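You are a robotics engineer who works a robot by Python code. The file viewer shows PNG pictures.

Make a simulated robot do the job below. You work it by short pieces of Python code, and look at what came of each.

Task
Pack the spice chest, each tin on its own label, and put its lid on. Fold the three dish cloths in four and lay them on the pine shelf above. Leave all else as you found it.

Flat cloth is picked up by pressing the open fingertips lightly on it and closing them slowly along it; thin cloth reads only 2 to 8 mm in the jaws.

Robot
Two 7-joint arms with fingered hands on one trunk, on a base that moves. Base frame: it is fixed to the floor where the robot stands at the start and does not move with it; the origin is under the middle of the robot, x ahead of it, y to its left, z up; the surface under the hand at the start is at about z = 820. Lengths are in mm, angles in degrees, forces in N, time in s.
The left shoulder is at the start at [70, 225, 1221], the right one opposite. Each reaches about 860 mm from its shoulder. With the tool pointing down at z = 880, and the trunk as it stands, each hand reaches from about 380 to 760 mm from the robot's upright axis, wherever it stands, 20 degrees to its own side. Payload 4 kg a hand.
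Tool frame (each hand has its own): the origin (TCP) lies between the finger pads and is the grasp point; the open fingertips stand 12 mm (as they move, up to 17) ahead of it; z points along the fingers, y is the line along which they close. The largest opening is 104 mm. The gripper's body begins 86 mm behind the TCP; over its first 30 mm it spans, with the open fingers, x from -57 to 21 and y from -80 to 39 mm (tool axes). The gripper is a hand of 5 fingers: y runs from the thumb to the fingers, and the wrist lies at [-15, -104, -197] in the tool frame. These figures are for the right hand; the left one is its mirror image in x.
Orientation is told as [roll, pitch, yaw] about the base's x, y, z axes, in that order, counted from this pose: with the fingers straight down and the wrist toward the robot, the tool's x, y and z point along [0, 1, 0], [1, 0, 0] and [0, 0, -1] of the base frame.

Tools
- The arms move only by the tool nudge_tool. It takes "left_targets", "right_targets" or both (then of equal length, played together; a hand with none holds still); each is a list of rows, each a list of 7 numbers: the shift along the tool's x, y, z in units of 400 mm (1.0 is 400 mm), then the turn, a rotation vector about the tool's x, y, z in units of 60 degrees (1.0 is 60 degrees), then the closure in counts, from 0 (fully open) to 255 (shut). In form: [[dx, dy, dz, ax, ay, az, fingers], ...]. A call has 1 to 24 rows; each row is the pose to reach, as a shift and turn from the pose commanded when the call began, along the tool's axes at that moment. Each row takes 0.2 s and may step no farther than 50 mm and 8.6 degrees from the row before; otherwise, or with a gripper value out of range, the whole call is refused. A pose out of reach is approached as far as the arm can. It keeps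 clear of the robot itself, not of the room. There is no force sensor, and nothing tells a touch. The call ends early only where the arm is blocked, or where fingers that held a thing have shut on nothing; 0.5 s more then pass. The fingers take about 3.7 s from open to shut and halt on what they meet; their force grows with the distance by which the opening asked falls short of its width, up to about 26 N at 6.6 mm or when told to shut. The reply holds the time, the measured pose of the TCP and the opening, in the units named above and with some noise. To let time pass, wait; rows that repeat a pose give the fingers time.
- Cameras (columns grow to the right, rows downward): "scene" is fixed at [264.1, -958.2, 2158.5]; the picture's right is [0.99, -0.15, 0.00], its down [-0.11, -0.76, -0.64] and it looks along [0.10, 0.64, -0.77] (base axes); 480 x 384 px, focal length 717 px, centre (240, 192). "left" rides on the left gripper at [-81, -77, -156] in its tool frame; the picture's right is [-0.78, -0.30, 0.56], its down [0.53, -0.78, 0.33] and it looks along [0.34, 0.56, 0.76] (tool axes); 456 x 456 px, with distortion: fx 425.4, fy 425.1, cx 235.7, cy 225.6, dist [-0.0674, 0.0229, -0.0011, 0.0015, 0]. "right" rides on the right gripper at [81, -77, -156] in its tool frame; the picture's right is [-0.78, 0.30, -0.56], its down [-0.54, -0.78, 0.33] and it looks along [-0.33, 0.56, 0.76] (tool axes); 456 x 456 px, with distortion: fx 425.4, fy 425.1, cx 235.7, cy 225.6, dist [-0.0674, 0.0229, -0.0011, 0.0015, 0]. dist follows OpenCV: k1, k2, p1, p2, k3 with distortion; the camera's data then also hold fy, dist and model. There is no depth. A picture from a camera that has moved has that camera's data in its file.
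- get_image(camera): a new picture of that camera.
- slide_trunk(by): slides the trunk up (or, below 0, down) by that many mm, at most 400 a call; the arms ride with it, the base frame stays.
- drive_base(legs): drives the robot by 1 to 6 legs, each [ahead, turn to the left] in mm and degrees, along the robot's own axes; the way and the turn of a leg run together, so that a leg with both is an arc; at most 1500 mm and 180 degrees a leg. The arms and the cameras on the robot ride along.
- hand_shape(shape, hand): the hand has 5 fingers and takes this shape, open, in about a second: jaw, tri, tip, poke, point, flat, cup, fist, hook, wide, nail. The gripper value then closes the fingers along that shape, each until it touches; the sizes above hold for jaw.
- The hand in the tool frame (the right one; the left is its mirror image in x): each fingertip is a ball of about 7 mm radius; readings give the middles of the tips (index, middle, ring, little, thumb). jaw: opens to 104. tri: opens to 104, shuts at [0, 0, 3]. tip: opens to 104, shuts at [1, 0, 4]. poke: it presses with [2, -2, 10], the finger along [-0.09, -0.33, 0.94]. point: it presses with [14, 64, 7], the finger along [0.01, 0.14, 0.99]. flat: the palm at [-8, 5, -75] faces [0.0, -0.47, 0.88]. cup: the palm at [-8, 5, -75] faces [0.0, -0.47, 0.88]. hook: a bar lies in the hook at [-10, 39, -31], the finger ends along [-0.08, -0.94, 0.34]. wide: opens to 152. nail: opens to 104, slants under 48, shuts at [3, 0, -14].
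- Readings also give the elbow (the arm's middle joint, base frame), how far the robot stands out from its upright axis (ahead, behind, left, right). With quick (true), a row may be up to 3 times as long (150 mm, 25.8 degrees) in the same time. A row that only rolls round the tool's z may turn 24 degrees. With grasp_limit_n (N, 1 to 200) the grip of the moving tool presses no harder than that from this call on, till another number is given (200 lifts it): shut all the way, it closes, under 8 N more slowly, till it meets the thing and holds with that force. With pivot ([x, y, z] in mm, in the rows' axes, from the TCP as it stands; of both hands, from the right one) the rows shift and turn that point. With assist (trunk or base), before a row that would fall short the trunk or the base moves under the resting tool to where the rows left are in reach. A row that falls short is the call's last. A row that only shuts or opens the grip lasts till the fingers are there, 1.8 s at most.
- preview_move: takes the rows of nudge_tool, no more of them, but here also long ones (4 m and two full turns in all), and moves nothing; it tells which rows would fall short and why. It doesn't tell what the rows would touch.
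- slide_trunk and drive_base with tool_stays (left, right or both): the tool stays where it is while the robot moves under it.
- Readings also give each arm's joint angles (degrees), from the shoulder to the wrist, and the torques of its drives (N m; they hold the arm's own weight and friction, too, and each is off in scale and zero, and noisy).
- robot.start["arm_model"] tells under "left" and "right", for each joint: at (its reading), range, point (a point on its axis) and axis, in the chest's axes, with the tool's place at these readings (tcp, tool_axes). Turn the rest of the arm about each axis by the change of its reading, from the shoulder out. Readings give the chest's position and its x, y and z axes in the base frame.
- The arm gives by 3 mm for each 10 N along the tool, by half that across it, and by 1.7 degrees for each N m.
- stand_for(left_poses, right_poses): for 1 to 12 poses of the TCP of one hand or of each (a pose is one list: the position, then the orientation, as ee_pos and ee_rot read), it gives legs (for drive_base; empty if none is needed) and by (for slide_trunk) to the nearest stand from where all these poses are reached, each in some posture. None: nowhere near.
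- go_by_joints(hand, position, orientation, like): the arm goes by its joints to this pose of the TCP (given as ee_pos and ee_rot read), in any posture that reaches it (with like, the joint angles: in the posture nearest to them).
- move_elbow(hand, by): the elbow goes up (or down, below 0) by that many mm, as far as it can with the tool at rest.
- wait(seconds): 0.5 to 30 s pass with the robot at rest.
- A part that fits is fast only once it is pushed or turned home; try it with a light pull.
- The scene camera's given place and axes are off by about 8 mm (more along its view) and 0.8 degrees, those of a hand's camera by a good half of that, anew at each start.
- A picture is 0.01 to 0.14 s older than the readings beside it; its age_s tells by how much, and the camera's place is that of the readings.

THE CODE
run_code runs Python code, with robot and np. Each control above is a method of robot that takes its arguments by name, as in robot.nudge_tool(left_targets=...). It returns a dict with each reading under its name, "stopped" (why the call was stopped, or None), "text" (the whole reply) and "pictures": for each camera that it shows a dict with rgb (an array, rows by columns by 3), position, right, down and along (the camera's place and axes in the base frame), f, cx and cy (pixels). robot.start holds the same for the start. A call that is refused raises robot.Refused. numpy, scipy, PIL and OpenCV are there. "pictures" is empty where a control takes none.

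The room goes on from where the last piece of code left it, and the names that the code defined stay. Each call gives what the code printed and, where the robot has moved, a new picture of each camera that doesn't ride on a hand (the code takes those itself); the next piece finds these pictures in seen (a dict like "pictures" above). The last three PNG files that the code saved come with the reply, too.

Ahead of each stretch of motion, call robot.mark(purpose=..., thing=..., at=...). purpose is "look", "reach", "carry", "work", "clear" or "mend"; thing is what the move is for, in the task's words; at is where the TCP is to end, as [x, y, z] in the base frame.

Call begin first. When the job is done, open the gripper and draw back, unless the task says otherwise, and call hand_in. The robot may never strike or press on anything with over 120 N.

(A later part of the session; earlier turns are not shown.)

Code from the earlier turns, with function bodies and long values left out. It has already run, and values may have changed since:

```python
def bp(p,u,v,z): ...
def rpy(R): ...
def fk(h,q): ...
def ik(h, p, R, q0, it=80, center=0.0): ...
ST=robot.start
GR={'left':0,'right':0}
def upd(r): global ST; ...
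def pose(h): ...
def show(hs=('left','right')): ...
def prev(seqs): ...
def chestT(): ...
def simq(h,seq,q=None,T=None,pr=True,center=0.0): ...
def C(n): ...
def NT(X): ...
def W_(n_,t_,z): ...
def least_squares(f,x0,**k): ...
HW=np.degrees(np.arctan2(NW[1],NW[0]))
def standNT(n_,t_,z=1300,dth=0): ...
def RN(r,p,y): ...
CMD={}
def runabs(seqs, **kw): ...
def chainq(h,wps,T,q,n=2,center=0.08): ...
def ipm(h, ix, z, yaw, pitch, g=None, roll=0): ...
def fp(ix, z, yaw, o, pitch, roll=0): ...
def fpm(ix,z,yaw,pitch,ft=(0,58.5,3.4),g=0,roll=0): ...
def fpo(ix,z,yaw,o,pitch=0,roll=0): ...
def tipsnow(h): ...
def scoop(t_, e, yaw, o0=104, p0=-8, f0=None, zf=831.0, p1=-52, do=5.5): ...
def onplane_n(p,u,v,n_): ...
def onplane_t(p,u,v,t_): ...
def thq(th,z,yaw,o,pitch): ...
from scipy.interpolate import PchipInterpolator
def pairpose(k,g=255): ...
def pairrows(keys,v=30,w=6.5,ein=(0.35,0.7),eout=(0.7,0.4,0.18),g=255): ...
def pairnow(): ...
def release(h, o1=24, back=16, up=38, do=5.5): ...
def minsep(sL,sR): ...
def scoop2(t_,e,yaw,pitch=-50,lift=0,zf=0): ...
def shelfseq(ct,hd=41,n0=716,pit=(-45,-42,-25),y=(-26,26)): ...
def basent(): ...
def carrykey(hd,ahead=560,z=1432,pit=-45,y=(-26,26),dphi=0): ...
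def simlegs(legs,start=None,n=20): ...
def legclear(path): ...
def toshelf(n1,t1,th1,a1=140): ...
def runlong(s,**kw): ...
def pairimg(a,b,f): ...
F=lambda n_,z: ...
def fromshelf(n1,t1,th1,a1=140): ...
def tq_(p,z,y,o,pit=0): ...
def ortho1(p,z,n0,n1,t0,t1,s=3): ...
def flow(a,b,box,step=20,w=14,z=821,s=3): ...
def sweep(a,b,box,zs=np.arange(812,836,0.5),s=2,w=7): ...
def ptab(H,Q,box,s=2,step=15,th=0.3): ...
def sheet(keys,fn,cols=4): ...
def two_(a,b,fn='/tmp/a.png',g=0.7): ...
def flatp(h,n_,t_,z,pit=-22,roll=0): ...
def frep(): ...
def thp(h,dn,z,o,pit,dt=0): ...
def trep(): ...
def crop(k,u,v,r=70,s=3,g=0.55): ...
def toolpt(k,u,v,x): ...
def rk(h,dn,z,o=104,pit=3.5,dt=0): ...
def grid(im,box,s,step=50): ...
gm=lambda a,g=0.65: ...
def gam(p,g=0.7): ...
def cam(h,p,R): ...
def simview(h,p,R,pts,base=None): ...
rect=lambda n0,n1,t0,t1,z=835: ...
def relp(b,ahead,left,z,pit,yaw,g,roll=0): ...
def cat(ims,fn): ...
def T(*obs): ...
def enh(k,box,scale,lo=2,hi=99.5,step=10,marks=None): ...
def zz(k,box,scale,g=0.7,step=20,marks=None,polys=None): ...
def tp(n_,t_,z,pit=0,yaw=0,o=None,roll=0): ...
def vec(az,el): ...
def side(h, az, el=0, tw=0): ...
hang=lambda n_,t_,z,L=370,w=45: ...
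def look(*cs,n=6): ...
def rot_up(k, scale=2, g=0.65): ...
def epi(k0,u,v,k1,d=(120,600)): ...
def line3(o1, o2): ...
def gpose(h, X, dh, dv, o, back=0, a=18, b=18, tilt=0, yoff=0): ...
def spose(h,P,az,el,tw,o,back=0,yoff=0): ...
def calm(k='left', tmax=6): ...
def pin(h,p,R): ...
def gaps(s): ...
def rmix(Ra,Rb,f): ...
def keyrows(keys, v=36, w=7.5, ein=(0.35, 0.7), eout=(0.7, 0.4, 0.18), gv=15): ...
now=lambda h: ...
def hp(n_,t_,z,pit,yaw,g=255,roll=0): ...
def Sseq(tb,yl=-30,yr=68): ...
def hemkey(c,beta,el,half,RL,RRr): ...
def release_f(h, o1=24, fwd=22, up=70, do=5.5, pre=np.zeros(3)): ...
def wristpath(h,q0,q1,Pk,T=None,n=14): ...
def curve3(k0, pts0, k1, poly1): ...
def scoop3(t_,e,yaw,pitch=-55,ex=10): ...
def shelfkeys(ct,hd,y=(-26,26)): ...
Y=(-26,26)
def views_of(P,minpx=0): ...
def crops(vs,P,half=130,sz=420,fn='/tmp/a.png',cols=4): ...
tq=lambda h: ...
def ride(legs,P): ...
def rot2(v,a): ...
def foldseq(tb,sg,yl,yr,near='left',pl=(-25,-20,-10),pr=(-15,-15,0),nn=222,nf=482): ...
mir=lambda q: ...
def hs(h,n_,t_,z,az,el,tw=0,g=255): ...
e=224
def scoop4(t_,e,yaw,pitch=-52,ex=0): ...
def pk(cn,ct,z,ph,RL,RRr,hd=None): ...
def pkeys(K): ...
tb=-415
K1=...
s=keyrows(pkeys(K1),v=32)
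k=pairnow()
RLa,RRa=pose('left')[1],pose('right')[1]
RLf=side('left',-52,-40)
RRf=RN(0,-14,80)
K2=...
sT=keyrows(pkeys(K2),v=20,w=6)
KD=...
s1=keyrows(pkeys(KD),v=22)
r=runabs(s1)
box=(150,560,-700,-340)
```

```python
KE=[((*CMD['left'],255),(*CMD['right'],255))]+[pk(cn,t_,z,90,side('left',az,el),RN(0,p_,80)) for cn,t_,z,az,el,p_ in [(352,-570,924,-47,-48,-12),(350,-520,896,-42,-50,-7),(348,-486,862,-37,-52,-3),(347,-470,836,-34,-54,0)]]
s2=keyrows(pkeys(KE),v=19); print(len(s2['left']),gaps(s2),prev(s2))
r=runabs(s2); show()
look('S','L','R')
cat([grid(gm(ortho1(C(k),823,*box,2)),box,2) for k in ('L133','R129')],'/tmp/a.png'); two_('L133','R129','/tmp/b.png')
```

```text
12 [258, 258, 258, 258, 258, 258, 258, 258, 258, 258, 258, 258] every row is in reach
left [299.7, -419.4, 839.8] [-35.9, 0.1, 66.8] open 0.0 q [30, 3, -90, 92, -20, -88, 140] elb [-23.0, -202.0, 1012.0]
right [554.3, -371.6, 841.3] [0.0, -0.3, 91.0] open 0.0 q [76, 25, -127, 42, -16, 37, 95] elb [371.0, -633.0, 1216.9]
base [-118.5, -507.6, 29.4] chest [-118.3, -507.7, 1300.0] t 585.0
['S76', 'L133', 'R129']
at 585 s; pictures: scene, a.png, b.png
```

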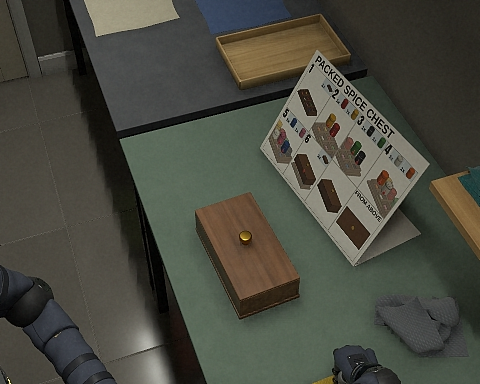

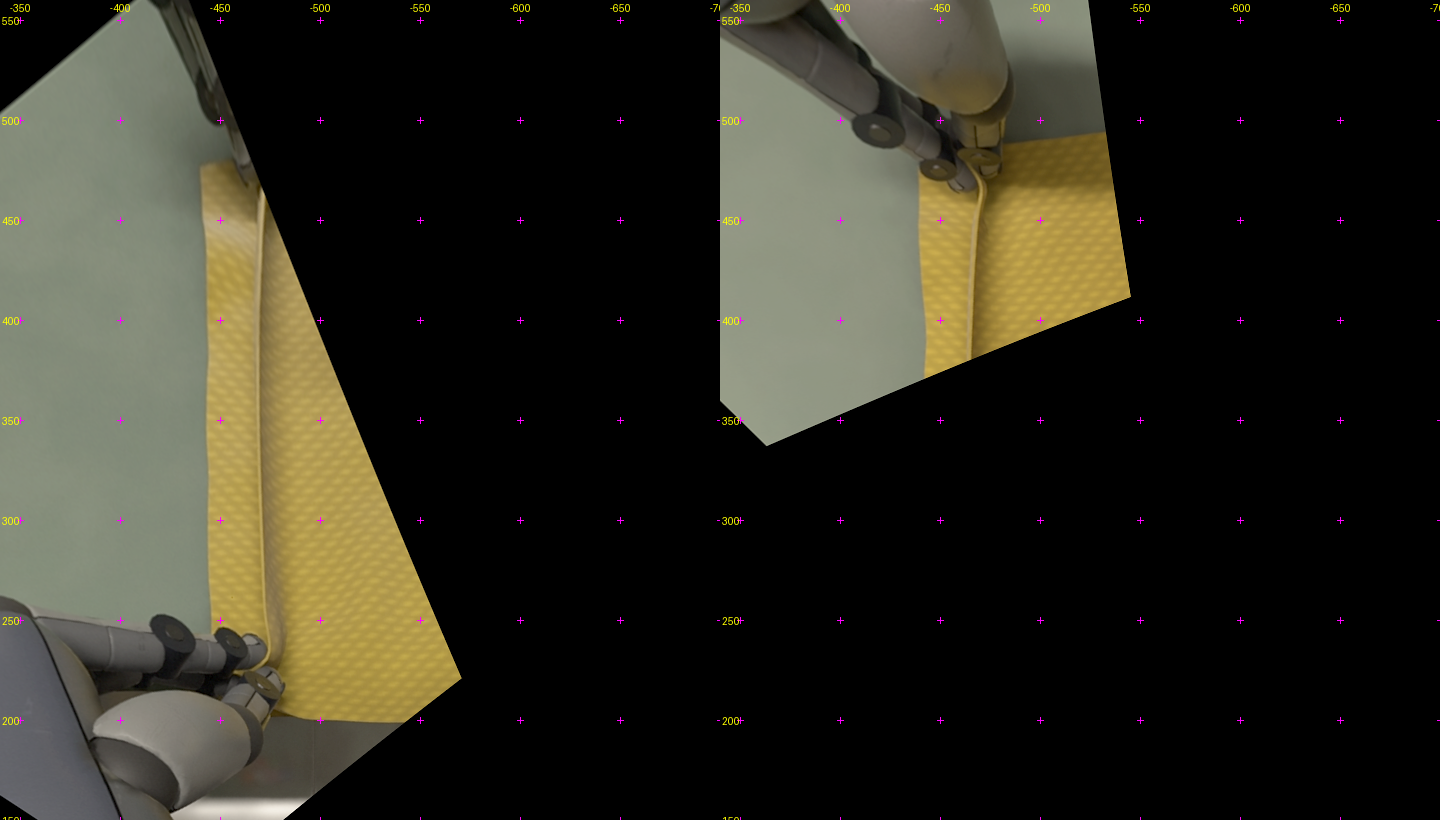

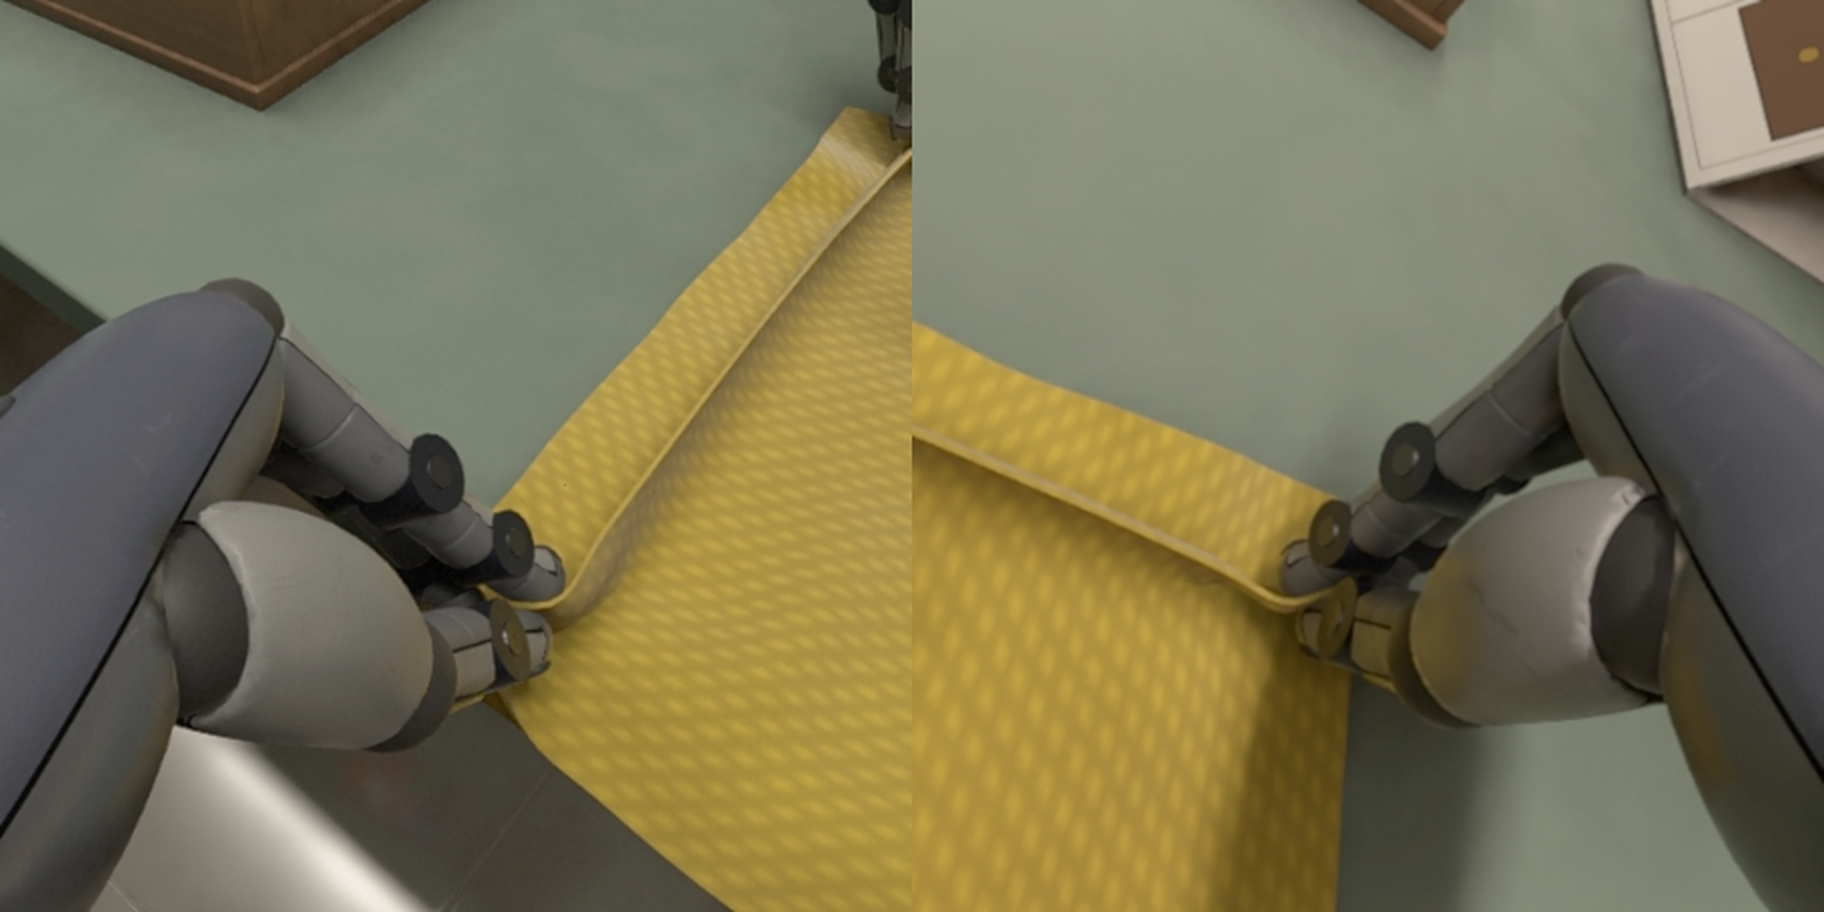

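```python
d=W_(0,5,0); sv=dict(CMD)
pre={h:(CMD[h][0]+d,CMD[h][1],255) for h in CMD}
for h in pre: CMD[h]=pre[h][:2]
s={'left':[pre['left']]+release_f('left',fwd=20,up=60),'right':[pre['right']]+release_f('right',up=85)}
s['left']=[(p+W_(-12,8,0)*max(0,i-5)/4,R,g) for i,(p,R,g) in enumerate(s['left'])]
CMD.update(sv); print(prev(s))
robot.mark(purpose='clear',thing='yellow dish cloth',at=s['right'][-1][0].tolist())
r=runabs(s); show()
look('L','R')
cat([grid(gm(ortho1(C(k),823,*box,2)),box,2) for k in ('L134','R130')],'/tmp/a.png'); two_('L134','R130','/tmp/b.png')
```

```text
every row is in reach
left [298.4, -378.7, 900.2] [-35.9, 0.1, 66.8] open 40.0 q [34, 9, -86, 105, -15, -94, 134] elb [-22.0, -160.0, 1028.0]
right [553.1, -332.6, 927.1] [-0.1, -0.3, 90.9] open 38.6 q [88, 25, -128, 52, -23, 37, 109] elb [380.0, -631.0, 1277.0]
base [-118.5, -507.6, 29.4] chest [-118.4, -507.2, 1300.7] t 587.8
['L134', 'R130']
at 588 s; pictures: scene, a.png, b.png
```

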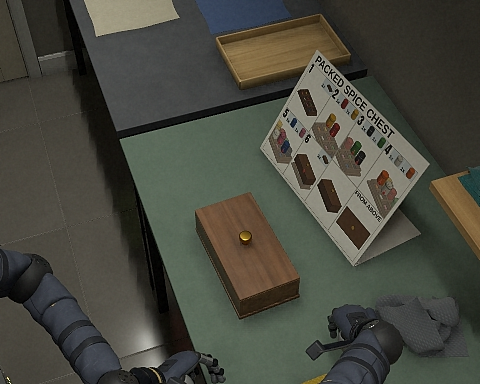

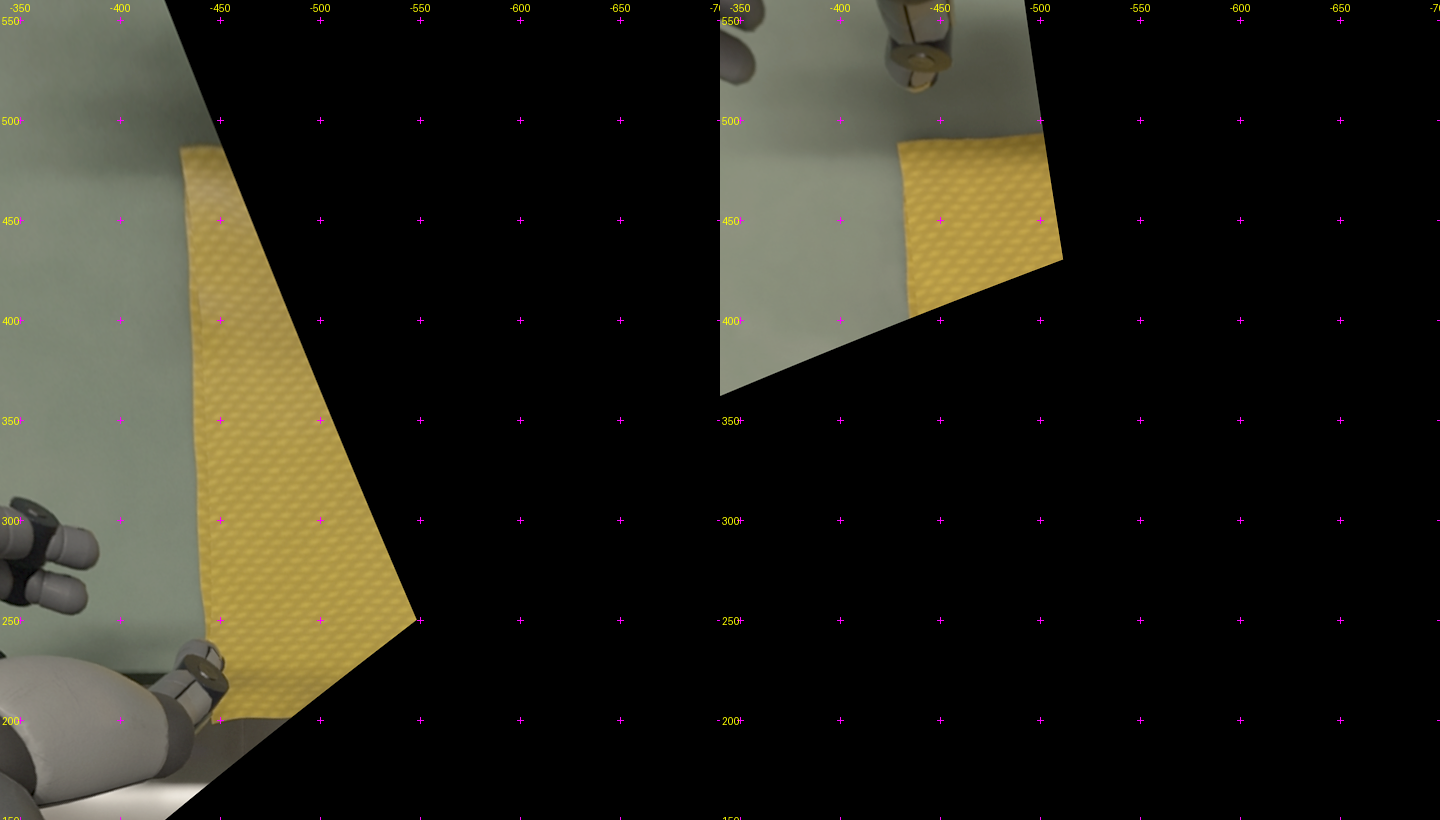

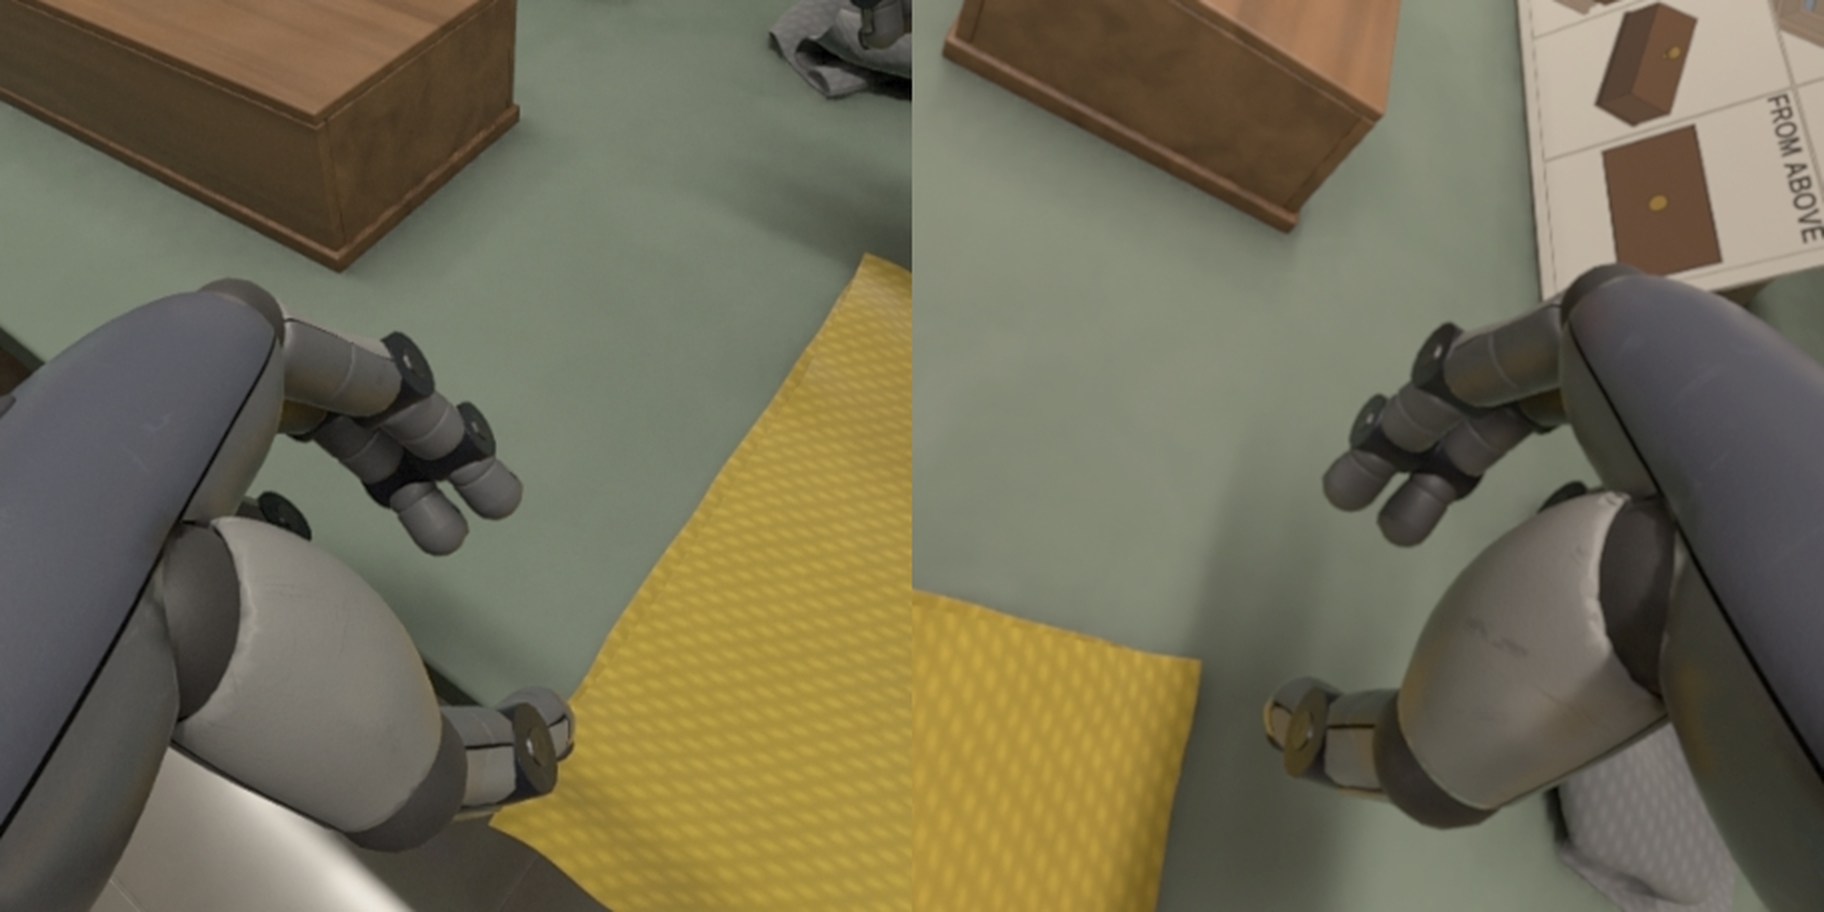

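```python
robot.mark(purpose='reach',thing='yellow dish cloth',at=scoop4(-573,224,26)[-1][0].tolist())
r=upd(robot.drive_base(legs=[[-85,-7]])); CMD.clear(); print(np.round(basent(),1))
for h in ('left','right'): print(NT(pose(h)[0]).round(),ST[h+'_joint angles'])
c,A=chestT(); q0=np.array(ST['right_joint angles'])
fin=thq((e-70,-576),798,26,55,-51); finL=thq((e-70,-455),798,-26,49,-51)
q1,ep,er,_=ik('right',A.T@(fin[0]-c),A.T@fin[1],np.array([12,48,-76,95,-90,-52,132.]),it=80,center=0.02); print(q1.round())
pn=NT(pose('right')[0])[0]
o,Q=wristpath('right',q0,q1,[pn,(325,-548,940),(238,-560,925),(178,-568,880),NT(fin[0])[0]],n=9)
for (p,R),q in zip(o,Q): print(NT(p)[0].round(),(rpy(R)-[0,0,HW]).round(),q.round())
KR=[now('right')]+[(p,R,g_) for (p,R),g_ in zip(o[1:-1],np.linspace(GR['right'],fin[2],9)[1:-1])]+[fin]
pl_=NT(pose('left')[0])[0]; pf=NT(finL[0])[0]; Ra=pose('left')[1]
KL9=[(W_(*(pl_+(pf-pl_)*np.array([u**2,min(1,u*1.6),u**1.5]))),rmix(Ra,finL[1],min(1,u*1.15)),GR['left']+(finL[2]-GR['left'])*u) for u in np.linspace(0,1,9)]
s=keyrows({'left':KL9,'right':KR},v=32,w=7.5)
print(len(s['left']),minsep(s['left'],s['right']),prev(s))
for h in s: print([q.round().astype(int).tolist() for q,W,ep,er in simq(h,s[h],pr=False)][::2])
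```

```text
[-292.5 -498.2   11.7]
[[ 144. -503.  899.]] [33.7, 8.7, -85.9, 104.7, -15.6, -94.3, 134.5]
[[ 401. -535.  925.]] [87.8, 25.3, -128.3, 51.8, -22.7, 36.7, 108.9]
[  9.  46. -74.  96. -89. -56. 131.]
[ 401. -535.  925.] [-0. -0. 73.] [  88.   25. -128.   52.  -23.   37.  109.]
[ 364. -542.  936.] [-1. -8. 71.] [  87.   38. -120.   71.  -31.   25.  112.]
[ 325. -548.  940.] [ -1. -17.  66.] [  80.   50. -111.   87.  -39.   14.  114.]
[ 280. -554.  935.] [ -1. -24.  62.] [  68.   58. -103.   99.  -48.    2.  117.]
[ 238. -560.  925.] [ -1. -29.  57.] [ 56.  63. -96. 108. -56. -10. 120.]
[ 200. -565.  906.] [ -1. -33.  51.] [ 42.  65. -91. 112. -64. -21. 123.]
[ 178. -568.  880.] [ -0. -38.  44.] [ 29.  62. -85. 111. -73. -33. 126.]
[ 174. -567.  854.] [ -0. -44.  35.] [ 18.  55. -79. 105. -81. -44. 128.]
[ 172. -567.  827.] [ -0. -51.  26.] [  9.  46. -74.  96. -89. -56. 131.]
16 [172, 165, 154, 141, 127, 112, 94, 79, 69, 61, 55, 51, 50, 51, 51, 51] every row is in reach
[[34, 9, -87, 105, -17, -94, 134], [37, 13, -93, 105, -23, -90, 131], [39, 16, -100, 104, -31, -84, 130], [42, 19, -107, 102, -40, -78, 129], [45, 21, -113, 98, -50, -72, 129], [48, 21, -119, 92, -60, -68, 131], [49, 19, -122, 86, -67, -65, 133], [49, 18, -122, 83, -68, -65, 135]]
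[[89, 28, -128, 56, -23, 34, 108], [89, 40, -124, 75, -22, 21, 105], [79, 53, -113, 93, -22, 7, 97], [53, 62, -90, 106, -26, -4, 89], [18, 62, -59, 112, -42, -10, 93], [-10, 48, -34, 111, -67, -8, 101], [-25, 7, -1, 103, -72, 20, 75], [-25, -8, 9, 97, -64, 30, 55]]
at 589 s; pictures: scene
```

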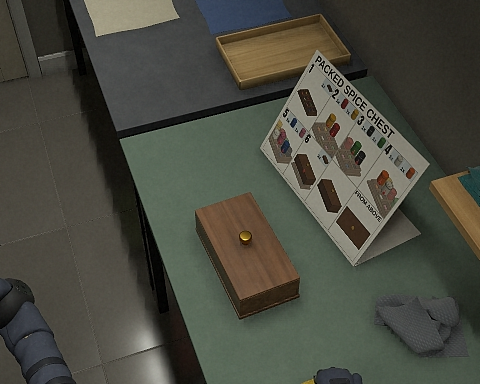

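```python
def qpath(h,Qk,Pk,T=None,n=9):
    c,A=T or chestT(); Qk=np.array(Qk,float); fq=PchipInterpolator(np.linspace(0,1,len(Qk)),Qk); Pk=np.array([W_(*x) for x in Pk]); f=PchipInterpolator(np.linspace(0,1,len(Pk)),Pk); out=[]; q=Qk[0].copy(); Q=[]
    for s_ in np.linspace(0,1,n):
        qi=fq(s_)
        def res(x):
            qq=qi.copy(); qq[:4]=x; return np.r_[A@fk(h,qq)[0]+c-f(s_),0.05*(x-qi[:4])]
        x=least_squares(res,q[:4]).x; q=qi.copy(); q[:4]=x; t,R,_,_=fk(h,q); out.append((A@t+c,A@R)); Q.append(q)
    return out,np.array(Q)
q1,ep,er,_=ik('right',A.T@(fin[0]-c),A.T@fin[1],np.array([25,48,-100,95,-78,-72,132.]),it=80,center=0.0); print(q1.round())
o,Q=qpath('right',[q0,[85,48,-124,84,-24,8,109],[65,60,-116,108,-32,-25,111],[42,60,-108,112,-56,-52,120],q1],[pn,(325,-548,940),(238,-560,925),(178,-568,880),NT(fin[0])[0]])
for (p,R),q in zip(o,Q): print(NT(p)[0].round(),(rpy(R)-[0,0,HW]).round(),q.round())
KR=[now('right')]+[(p,R,g_) for (p,R),g_ in zip(o[1:-1],np.linspace(GR['right'],fin[2],9)[1:-1])]+[fin]
s=keyrows({'left':KL9,'right':KR},v=32,w=7.5)
print(len(s['left']),minsep(s['left'],s['right']),prev(s))
print([q.round().astype(int).tolist() for q,W,ep,er in simq('right',s['right'],pr=False)][::2])
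```

```text
[  27.   46. -100.   96.  -79.  -69.  133.]
[ 401. -535.  925.] [-0. -0. 73.] [  88.   25. -128.   52.  -23.   37.  109.]
[ 364. -542.  936.] [ 1. -9. 68.] [  89.   38. -125.   72.  -23.   23.  109.]
[ 325. -548.  940.] [  1. -16.  61.] [  87.   48. -122.   88.  -24.    8.  109.]
[ 280. -554.  935.] [  3. -21.  52.] [  80.   56. -118.  102.  -27.   -9.  110.]
[ 238. -560.  925.] [  4. -25.  42.] [  69.   61. -113.  113.  -32.  -25.  111.]
[ 200. -565.  906.] [  3. -29.  36.] [  57.   61. -109.  118.  -43.  -40.  115.]
[ 178. -568.  880.] [  2. -36.  32.] [  44.   58. -106.  115.  -56.  -52.  120.]
[ 174. -567.  854.] [  1. -43.  28.] [  35.   53. -103.  107.  -67.  -62.  126.]
[ 172. -567.  827.] [ -0. -51.  26.] [  27.   46. -100.   96.  -79.  -69.  133.]
15 [172, 164, 152, 137, 120, 103, 90, 80, 71, 62, 57, 53, 52, 51, 51] every row is in reach
[[88, 28, -128, 57, -22, 34, 109], [89, 40, -125, 77, -21, 19, 108], [84, 53, -120, 97, -22, -1, 106], [68, 61, -110, 111, -28, -21, 107], [53, 62, -105, 118, -43, -40, 113], [41, 57, -104, 113, -59, -55, 121], [33, 49, -104, 102, -72, -67, 130], [31, 46, -104, 96, -77, -72, 133]]
at 589 s; pictures: scene
```

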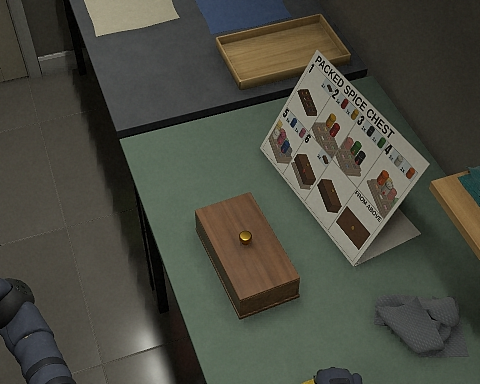

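```python
r=runabs(s); show()
look('L','R'); two_('L135','R131')
```

```text
left [253.8, -423.4, 825.1] [0.2, -51.2, -15.1] open 48.2 q [48, 18, -122, 82, -68, -64, 135] elb [-36.0, -141.0, 1080.0]
right [275.0, -525.5, 827.7] [0.0, -51.2, 36.8] open 53.5 q [31, 46, -105, 95, -76, -72, 133] elb [155.0, -884.0, 1089.0]
base [-193.5, -544.2, 22.4] chest [-193.6, -544.5, 1301.0] t 592.8
['L135', 'R131']
at 593 s; pictures: scene, a.png
```

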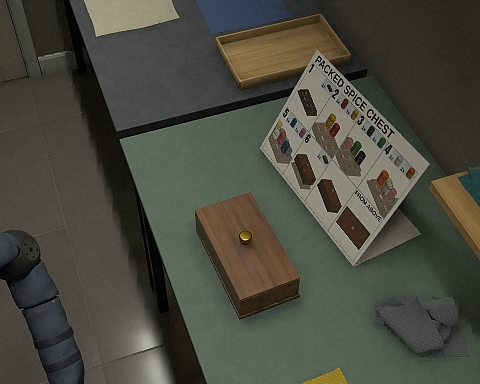

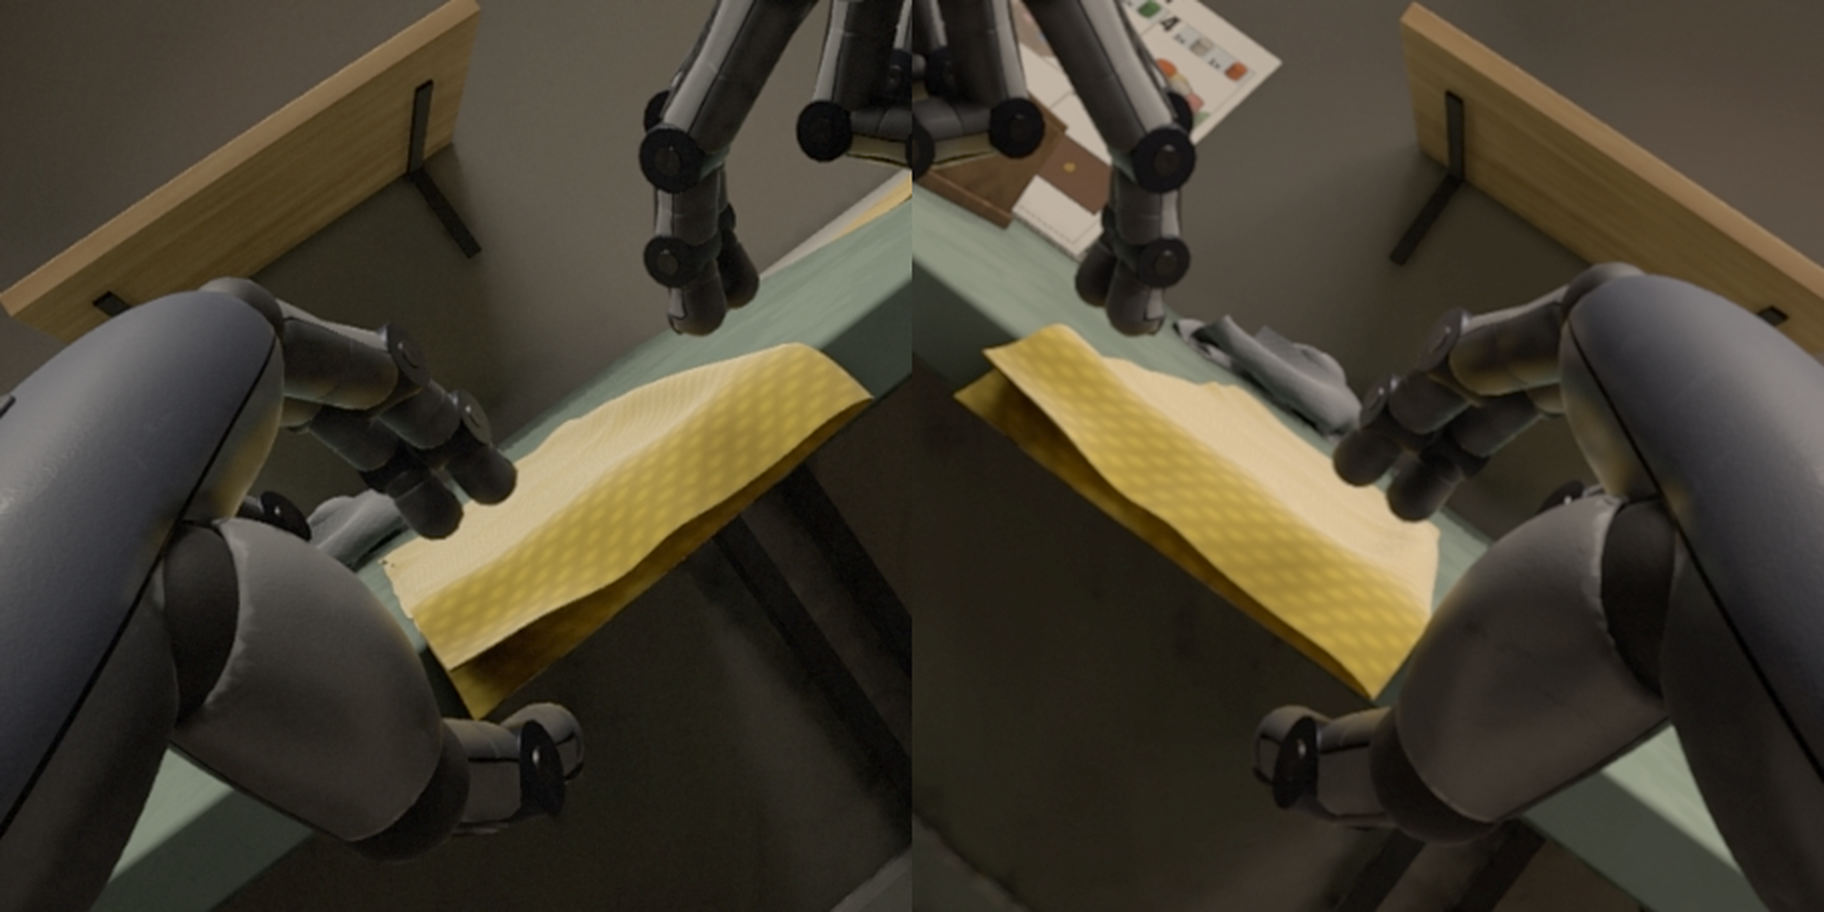

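```python
for nm,l,r_ in [('bot corner',(478,720),(954,398)),('crease tip',(874,398),(1374,701)),('top corner',(450,672),(983,352))]:
    print(nm,T(('L135',l[0]/2,l[1]/2),('R131',(r_[0]-912)/2,r_[1]/2)))
print('red corner',NT(bp(C('R114'),(1622-912)/2,850/2,1174)).round(),NT(bp(C('R114'),(1635-912)/2,820/2,1184)).round(),T(('L130',689/2,172/2),('R114',(1622-912)/2,845/2)))
```

```text
bot corner (array([ 206.6, -442.6,  795.3]), array([0.2, 0.2]))
crease tip (array([ 213.3, -588.4,  797.1]), array([0.4, 0.4]))
top corner (array([ 202.6, -444.5,  811.4]), array([0.6, 0.6]))
red corner [[ 864. -602. 1174.]] [[ 871. -597. 1184.]] (array([ 854.3, -594. , 1181.9]), array([0.4, 0.4]))
at 593 s; pictures: none, as the robot has not moved
```

```python
sL=scoop3(-459,224,-26,ex=6); sR=scoop3(-573,224,26,ex=9)
a=keyrows({'left':[(*CMD['left'],GR['left']),thq((e-45,-457),783,-26,56,-54),sL[0]],'right':[(*CMD['right'],GR['right']),thq((e-45,-574),783,26,60,-54),sR[0]]},v=22,eout=(0.8,0.6))
sA={'left':a['left']+sL[1:]+[sL[-1]]*2,'right':a['right']+sR[1:]+[sR[-1]]*2}
print(len(sA['left']),min(minsep(sL,sR)),prev(sA))
r=runabs(sA,grasp_limit_n=14); show(); calm('right')
look('L','R'); two_('L136','R132')
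```

```text
18 44 every row is in reach
left [290.5, -413.5, 831.5] [0.0, -55.1, -15.0] open 5.6 q [47, 17, -117, 75, -74, -62, 141] elb [-35.0, -150.0, 1075.0]
right [311.7, -524.0, 831.0] [0.0, -54.8, 36.9] open 0.0 q [34, 44, -106, 90, -78, -72, 139] elb [166.0, -874.0, 1092.0]
base [-193.5, -544.2, 22.4] chest [-193.7, -544.5, 1300.9] t 596.9
['L136', 'R132']
at 598 s; pictures: scene, a.png
```

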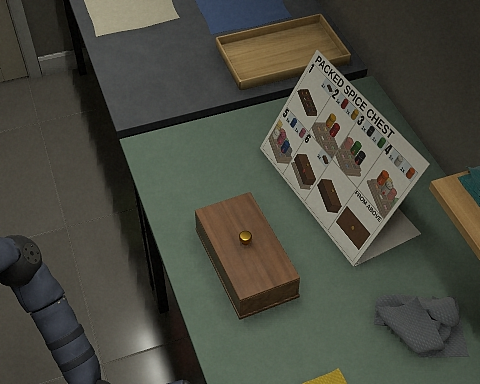

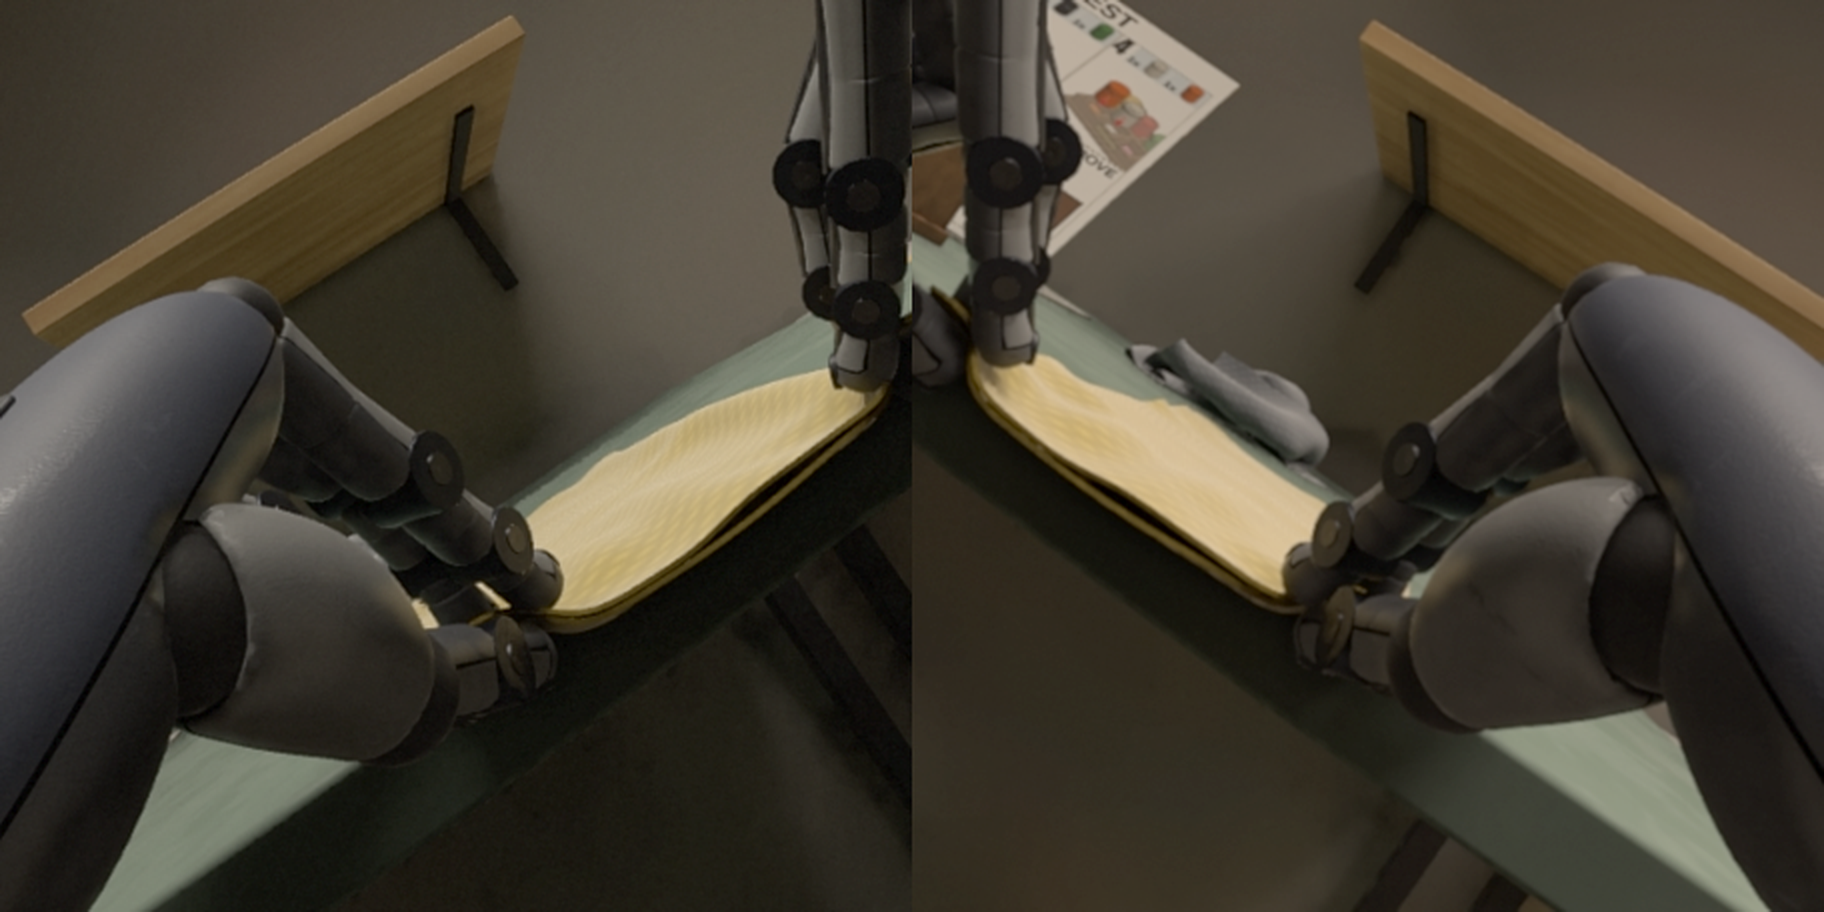

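```python
k0=pairnow(); hd=k0[4]; print(np.round(k0,1))
kc=carrykey(hd,ahead=570,z=1425)
keys=[k0,(228,-516,880,0,hd,-52,-26,26),(290,-512,990,0,hd,-48,-26,26),(335,-495,1130,3,hd,-45,-23,29),(305,-435,1300,8,hd,-45,-18,34),kc]
s=pairrows(keys,v=38); print(len(s['left']),prev(s))
legs=[[200,5],[186,-23]]; P=simlegs(legs); print(P[-1].round(),legclear(P))
Tt=standNT(P[-1][0],P[-1][1],1300,P[-1][2])
for h,q in (('left',[90,40,-70,110,47,-55,54]),('right',[90,45,-65,115,43,-54,62])): print(chainq(h,[(str(i),pairpose(k)[h]) for i,k in enumerate(shelfkeys(-526,hd))],Tt,np.array(q,float)))
robot.mark(purpose='carry',thing='yellow dish cloth',at=W_(772,-526,1205).tolist())
r=runlong(s); show()
look('L','R'); two_('L137','R133')
```

```text
[ 209.8 -517.   827.7    0.    55.2  -55.   -25.8   26.1]
20 every row is in reach
[  86. -433.   -6.] [574, 488, 44, 1798]
(37, '3')
(22, '3')
left [308.5, -277.3, 1430.4] [-0.1, -45.1, -3.6] open 0.0 q [140, 43, -112, 116, 48, -40, 82] elb [-140.0, -48.0, 1490.0]
right [350.1, -379.5, 1429.9] [-0.2, -45.1, 48.4] open 0.0 q [121, 46, -89, 116, 50, -51, 69] elb [235.0, -852.0, 1429.0]
base [-193.5, -544.2, 22.4] chest [-194.0, -544.1, 1301.6] t 602.1
['L137', 'R133']
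at 603 s; pictures: scene, a.png
```

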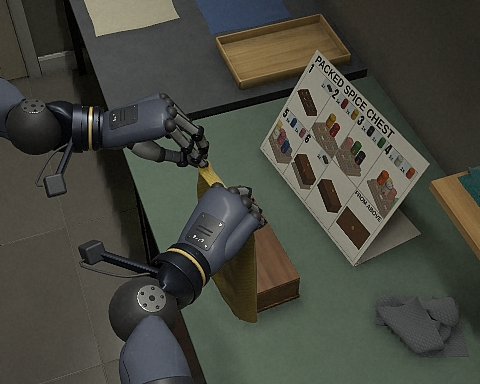

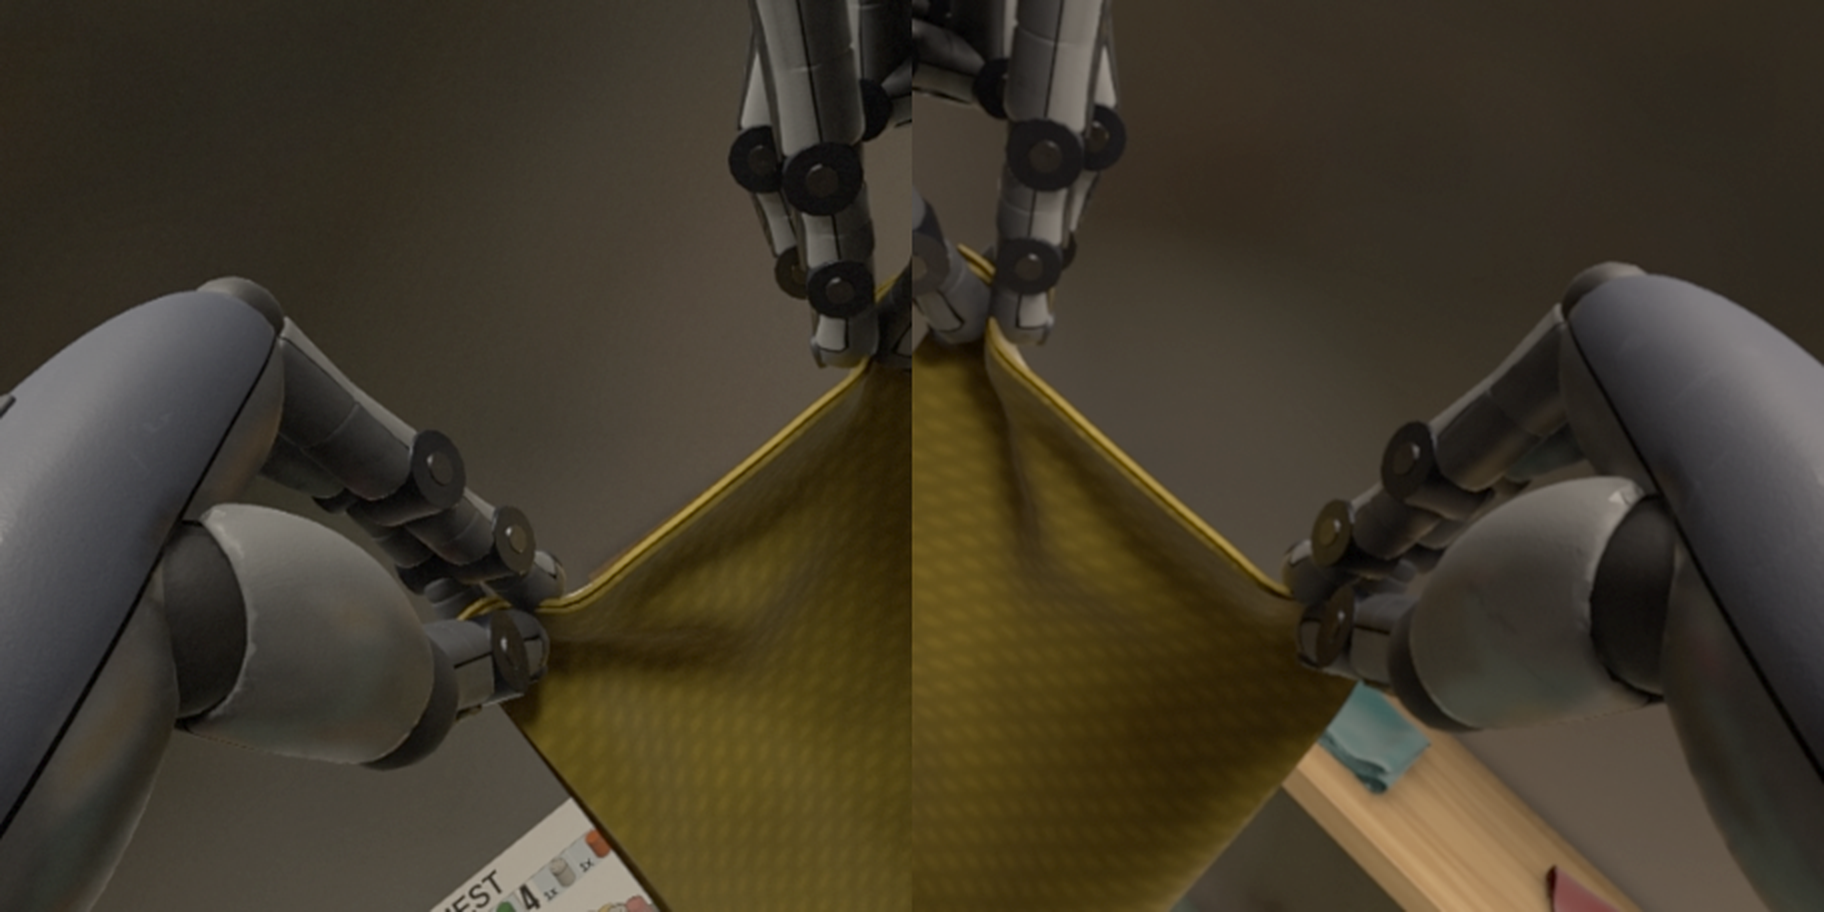

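```python
r=upd(robot.drive_base(legs=legs)); CMD.clear(); print(np.round(basent(),1)); k0=pairnow(); print(np.round(k0,1))
calm('left',3)
hd=54.5; ct=-528; K=shelfkeys(ct,hd); K[3]=(910,)+K[3][1:]; K[4]=(890,)+K[4][1:]
s=pairrows([k0]+K[:5],v=24); pv=prev(s); print(len(s['left']),pv)
if pv.startswith('every'):
    robot.mark(purpose='work',thing='yellow dish cloth',at=W_(770,ct,1200).tolist())
    r=runlong(s); show()
look('L','R'); two_('L138','R134')
```

```text
[  84.4 -433.4   -6.3]
[ 652.5 -496.3 1425.2   -6.5   54.5  -45.1  -32.5   19.5]
18 every row is in reach
left [961.1, -298.1, 1272.2] [-0.1, -38.2, -15.0] open 0.0 q [111, 19, -118, 68, 41, -21, 80] elb [510.0, -63.0, 1409.0]
right [981.9, -405.3, 1272.1] [0.2, -38.2, 36.9] open 0.0 q [99, 23, -97, 56, 98, -17, 1] elb [570.0, -712.0, 1350.0]
base [164.4, -409.8, 4.5] chest [166.9, -407.7, 1302.2] t 613.3
['L138', 'R134']
at 613 s; pictures: scene, a.png
```

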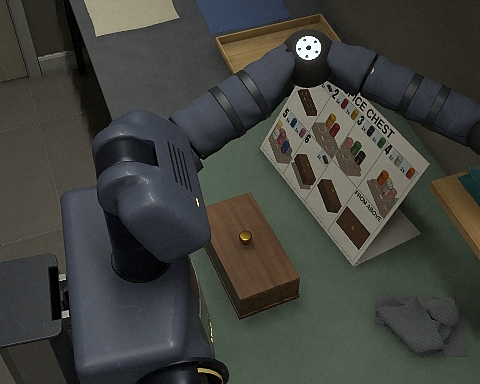

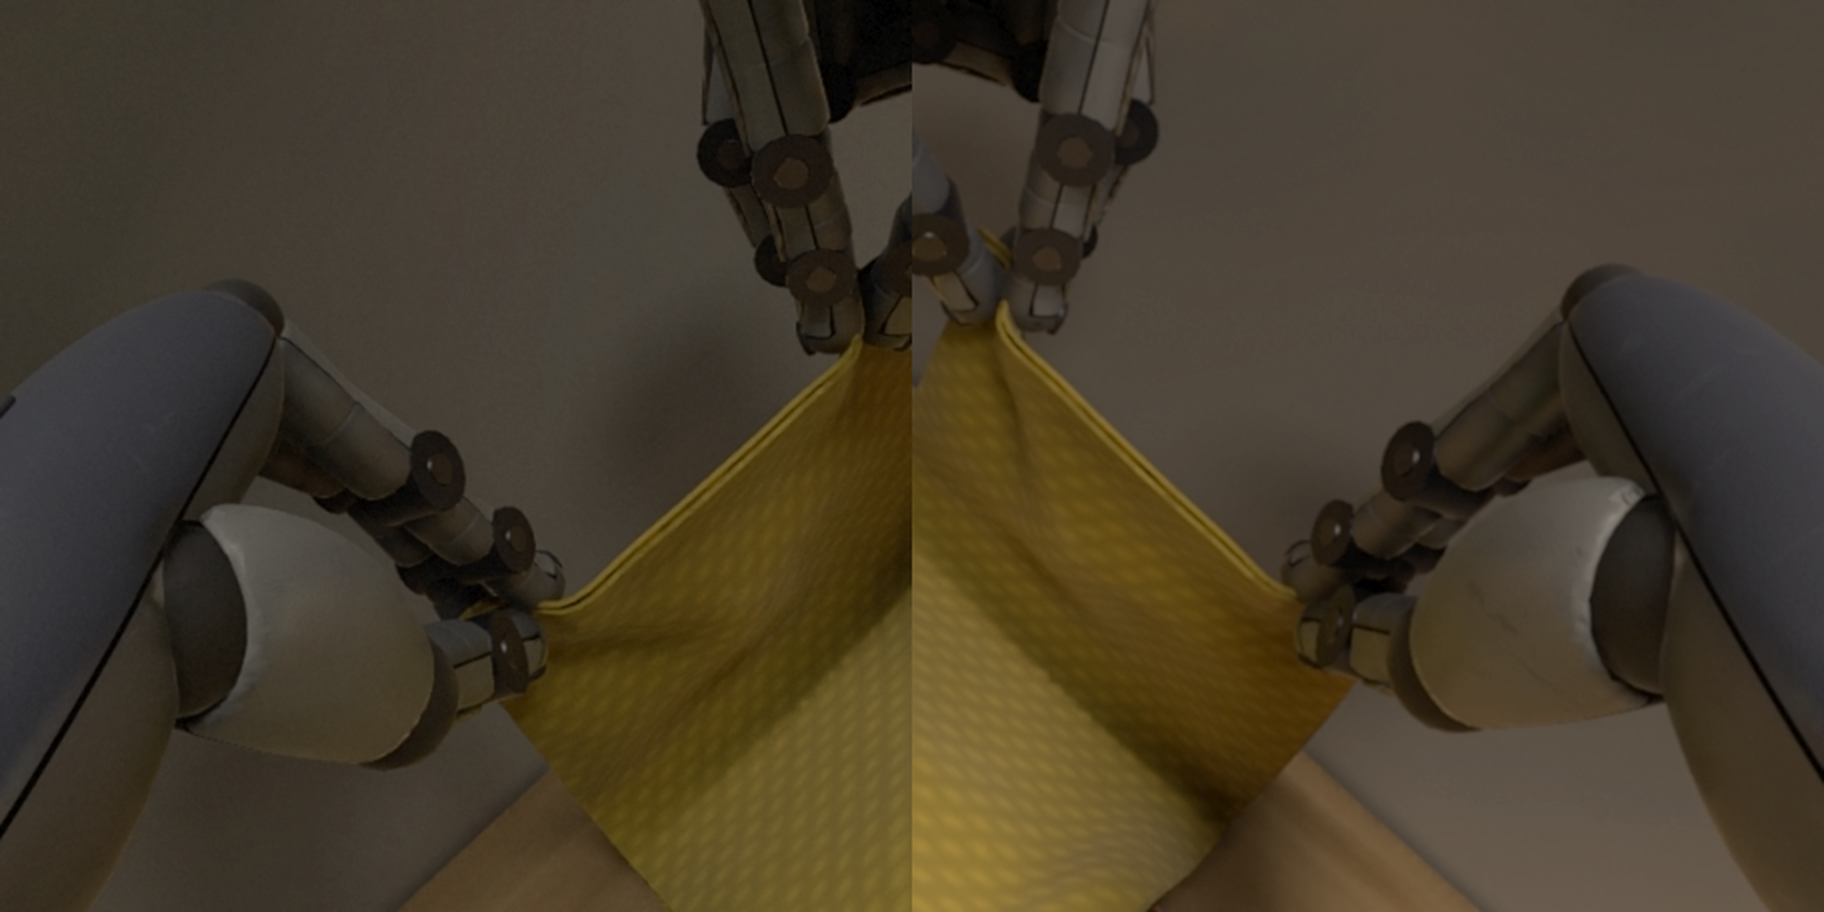

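```python
s=pairrows([K[4],(852,ct,1262,0,hd,-34,*Y),(806,ct,1237,0,hd,-30,*Y),(776,ct,1202,0,hd,-27,*Y)],v=20); print(len(s['left']),prev(s))
r=runlong(s); show()
look('L','R'); two_('L139','R135'); bx=(690,960,-640,-410)
cat([grid(gm(ortho1(C(k),1173,*bx,3)),bx,3) for k in ('L139','R135')],'/tmp/b.png')
```

```text
10 every row is in reach
left [849.9, -319.4, 1207.0] [0.0, -27.0, -15.0] open 0.0 q [116, 26, -120, 94, 42, -36, 86] elb [487.0, -30.0, 1426.0]
right [870.5, -425.8, 1206.6] [0.2, -27.1, 36.5] open 0.0 q [106, 36, -108, 88, 63, -24, 46] elb [535.0, -784.0, 1374.0]
base [164.4, -409.8, 4.5] chest [166.8, -407.5, 1301.1] t 615.8
['L139', 'R135']
at 616 s; pictures: scene, a.png, b.png
```

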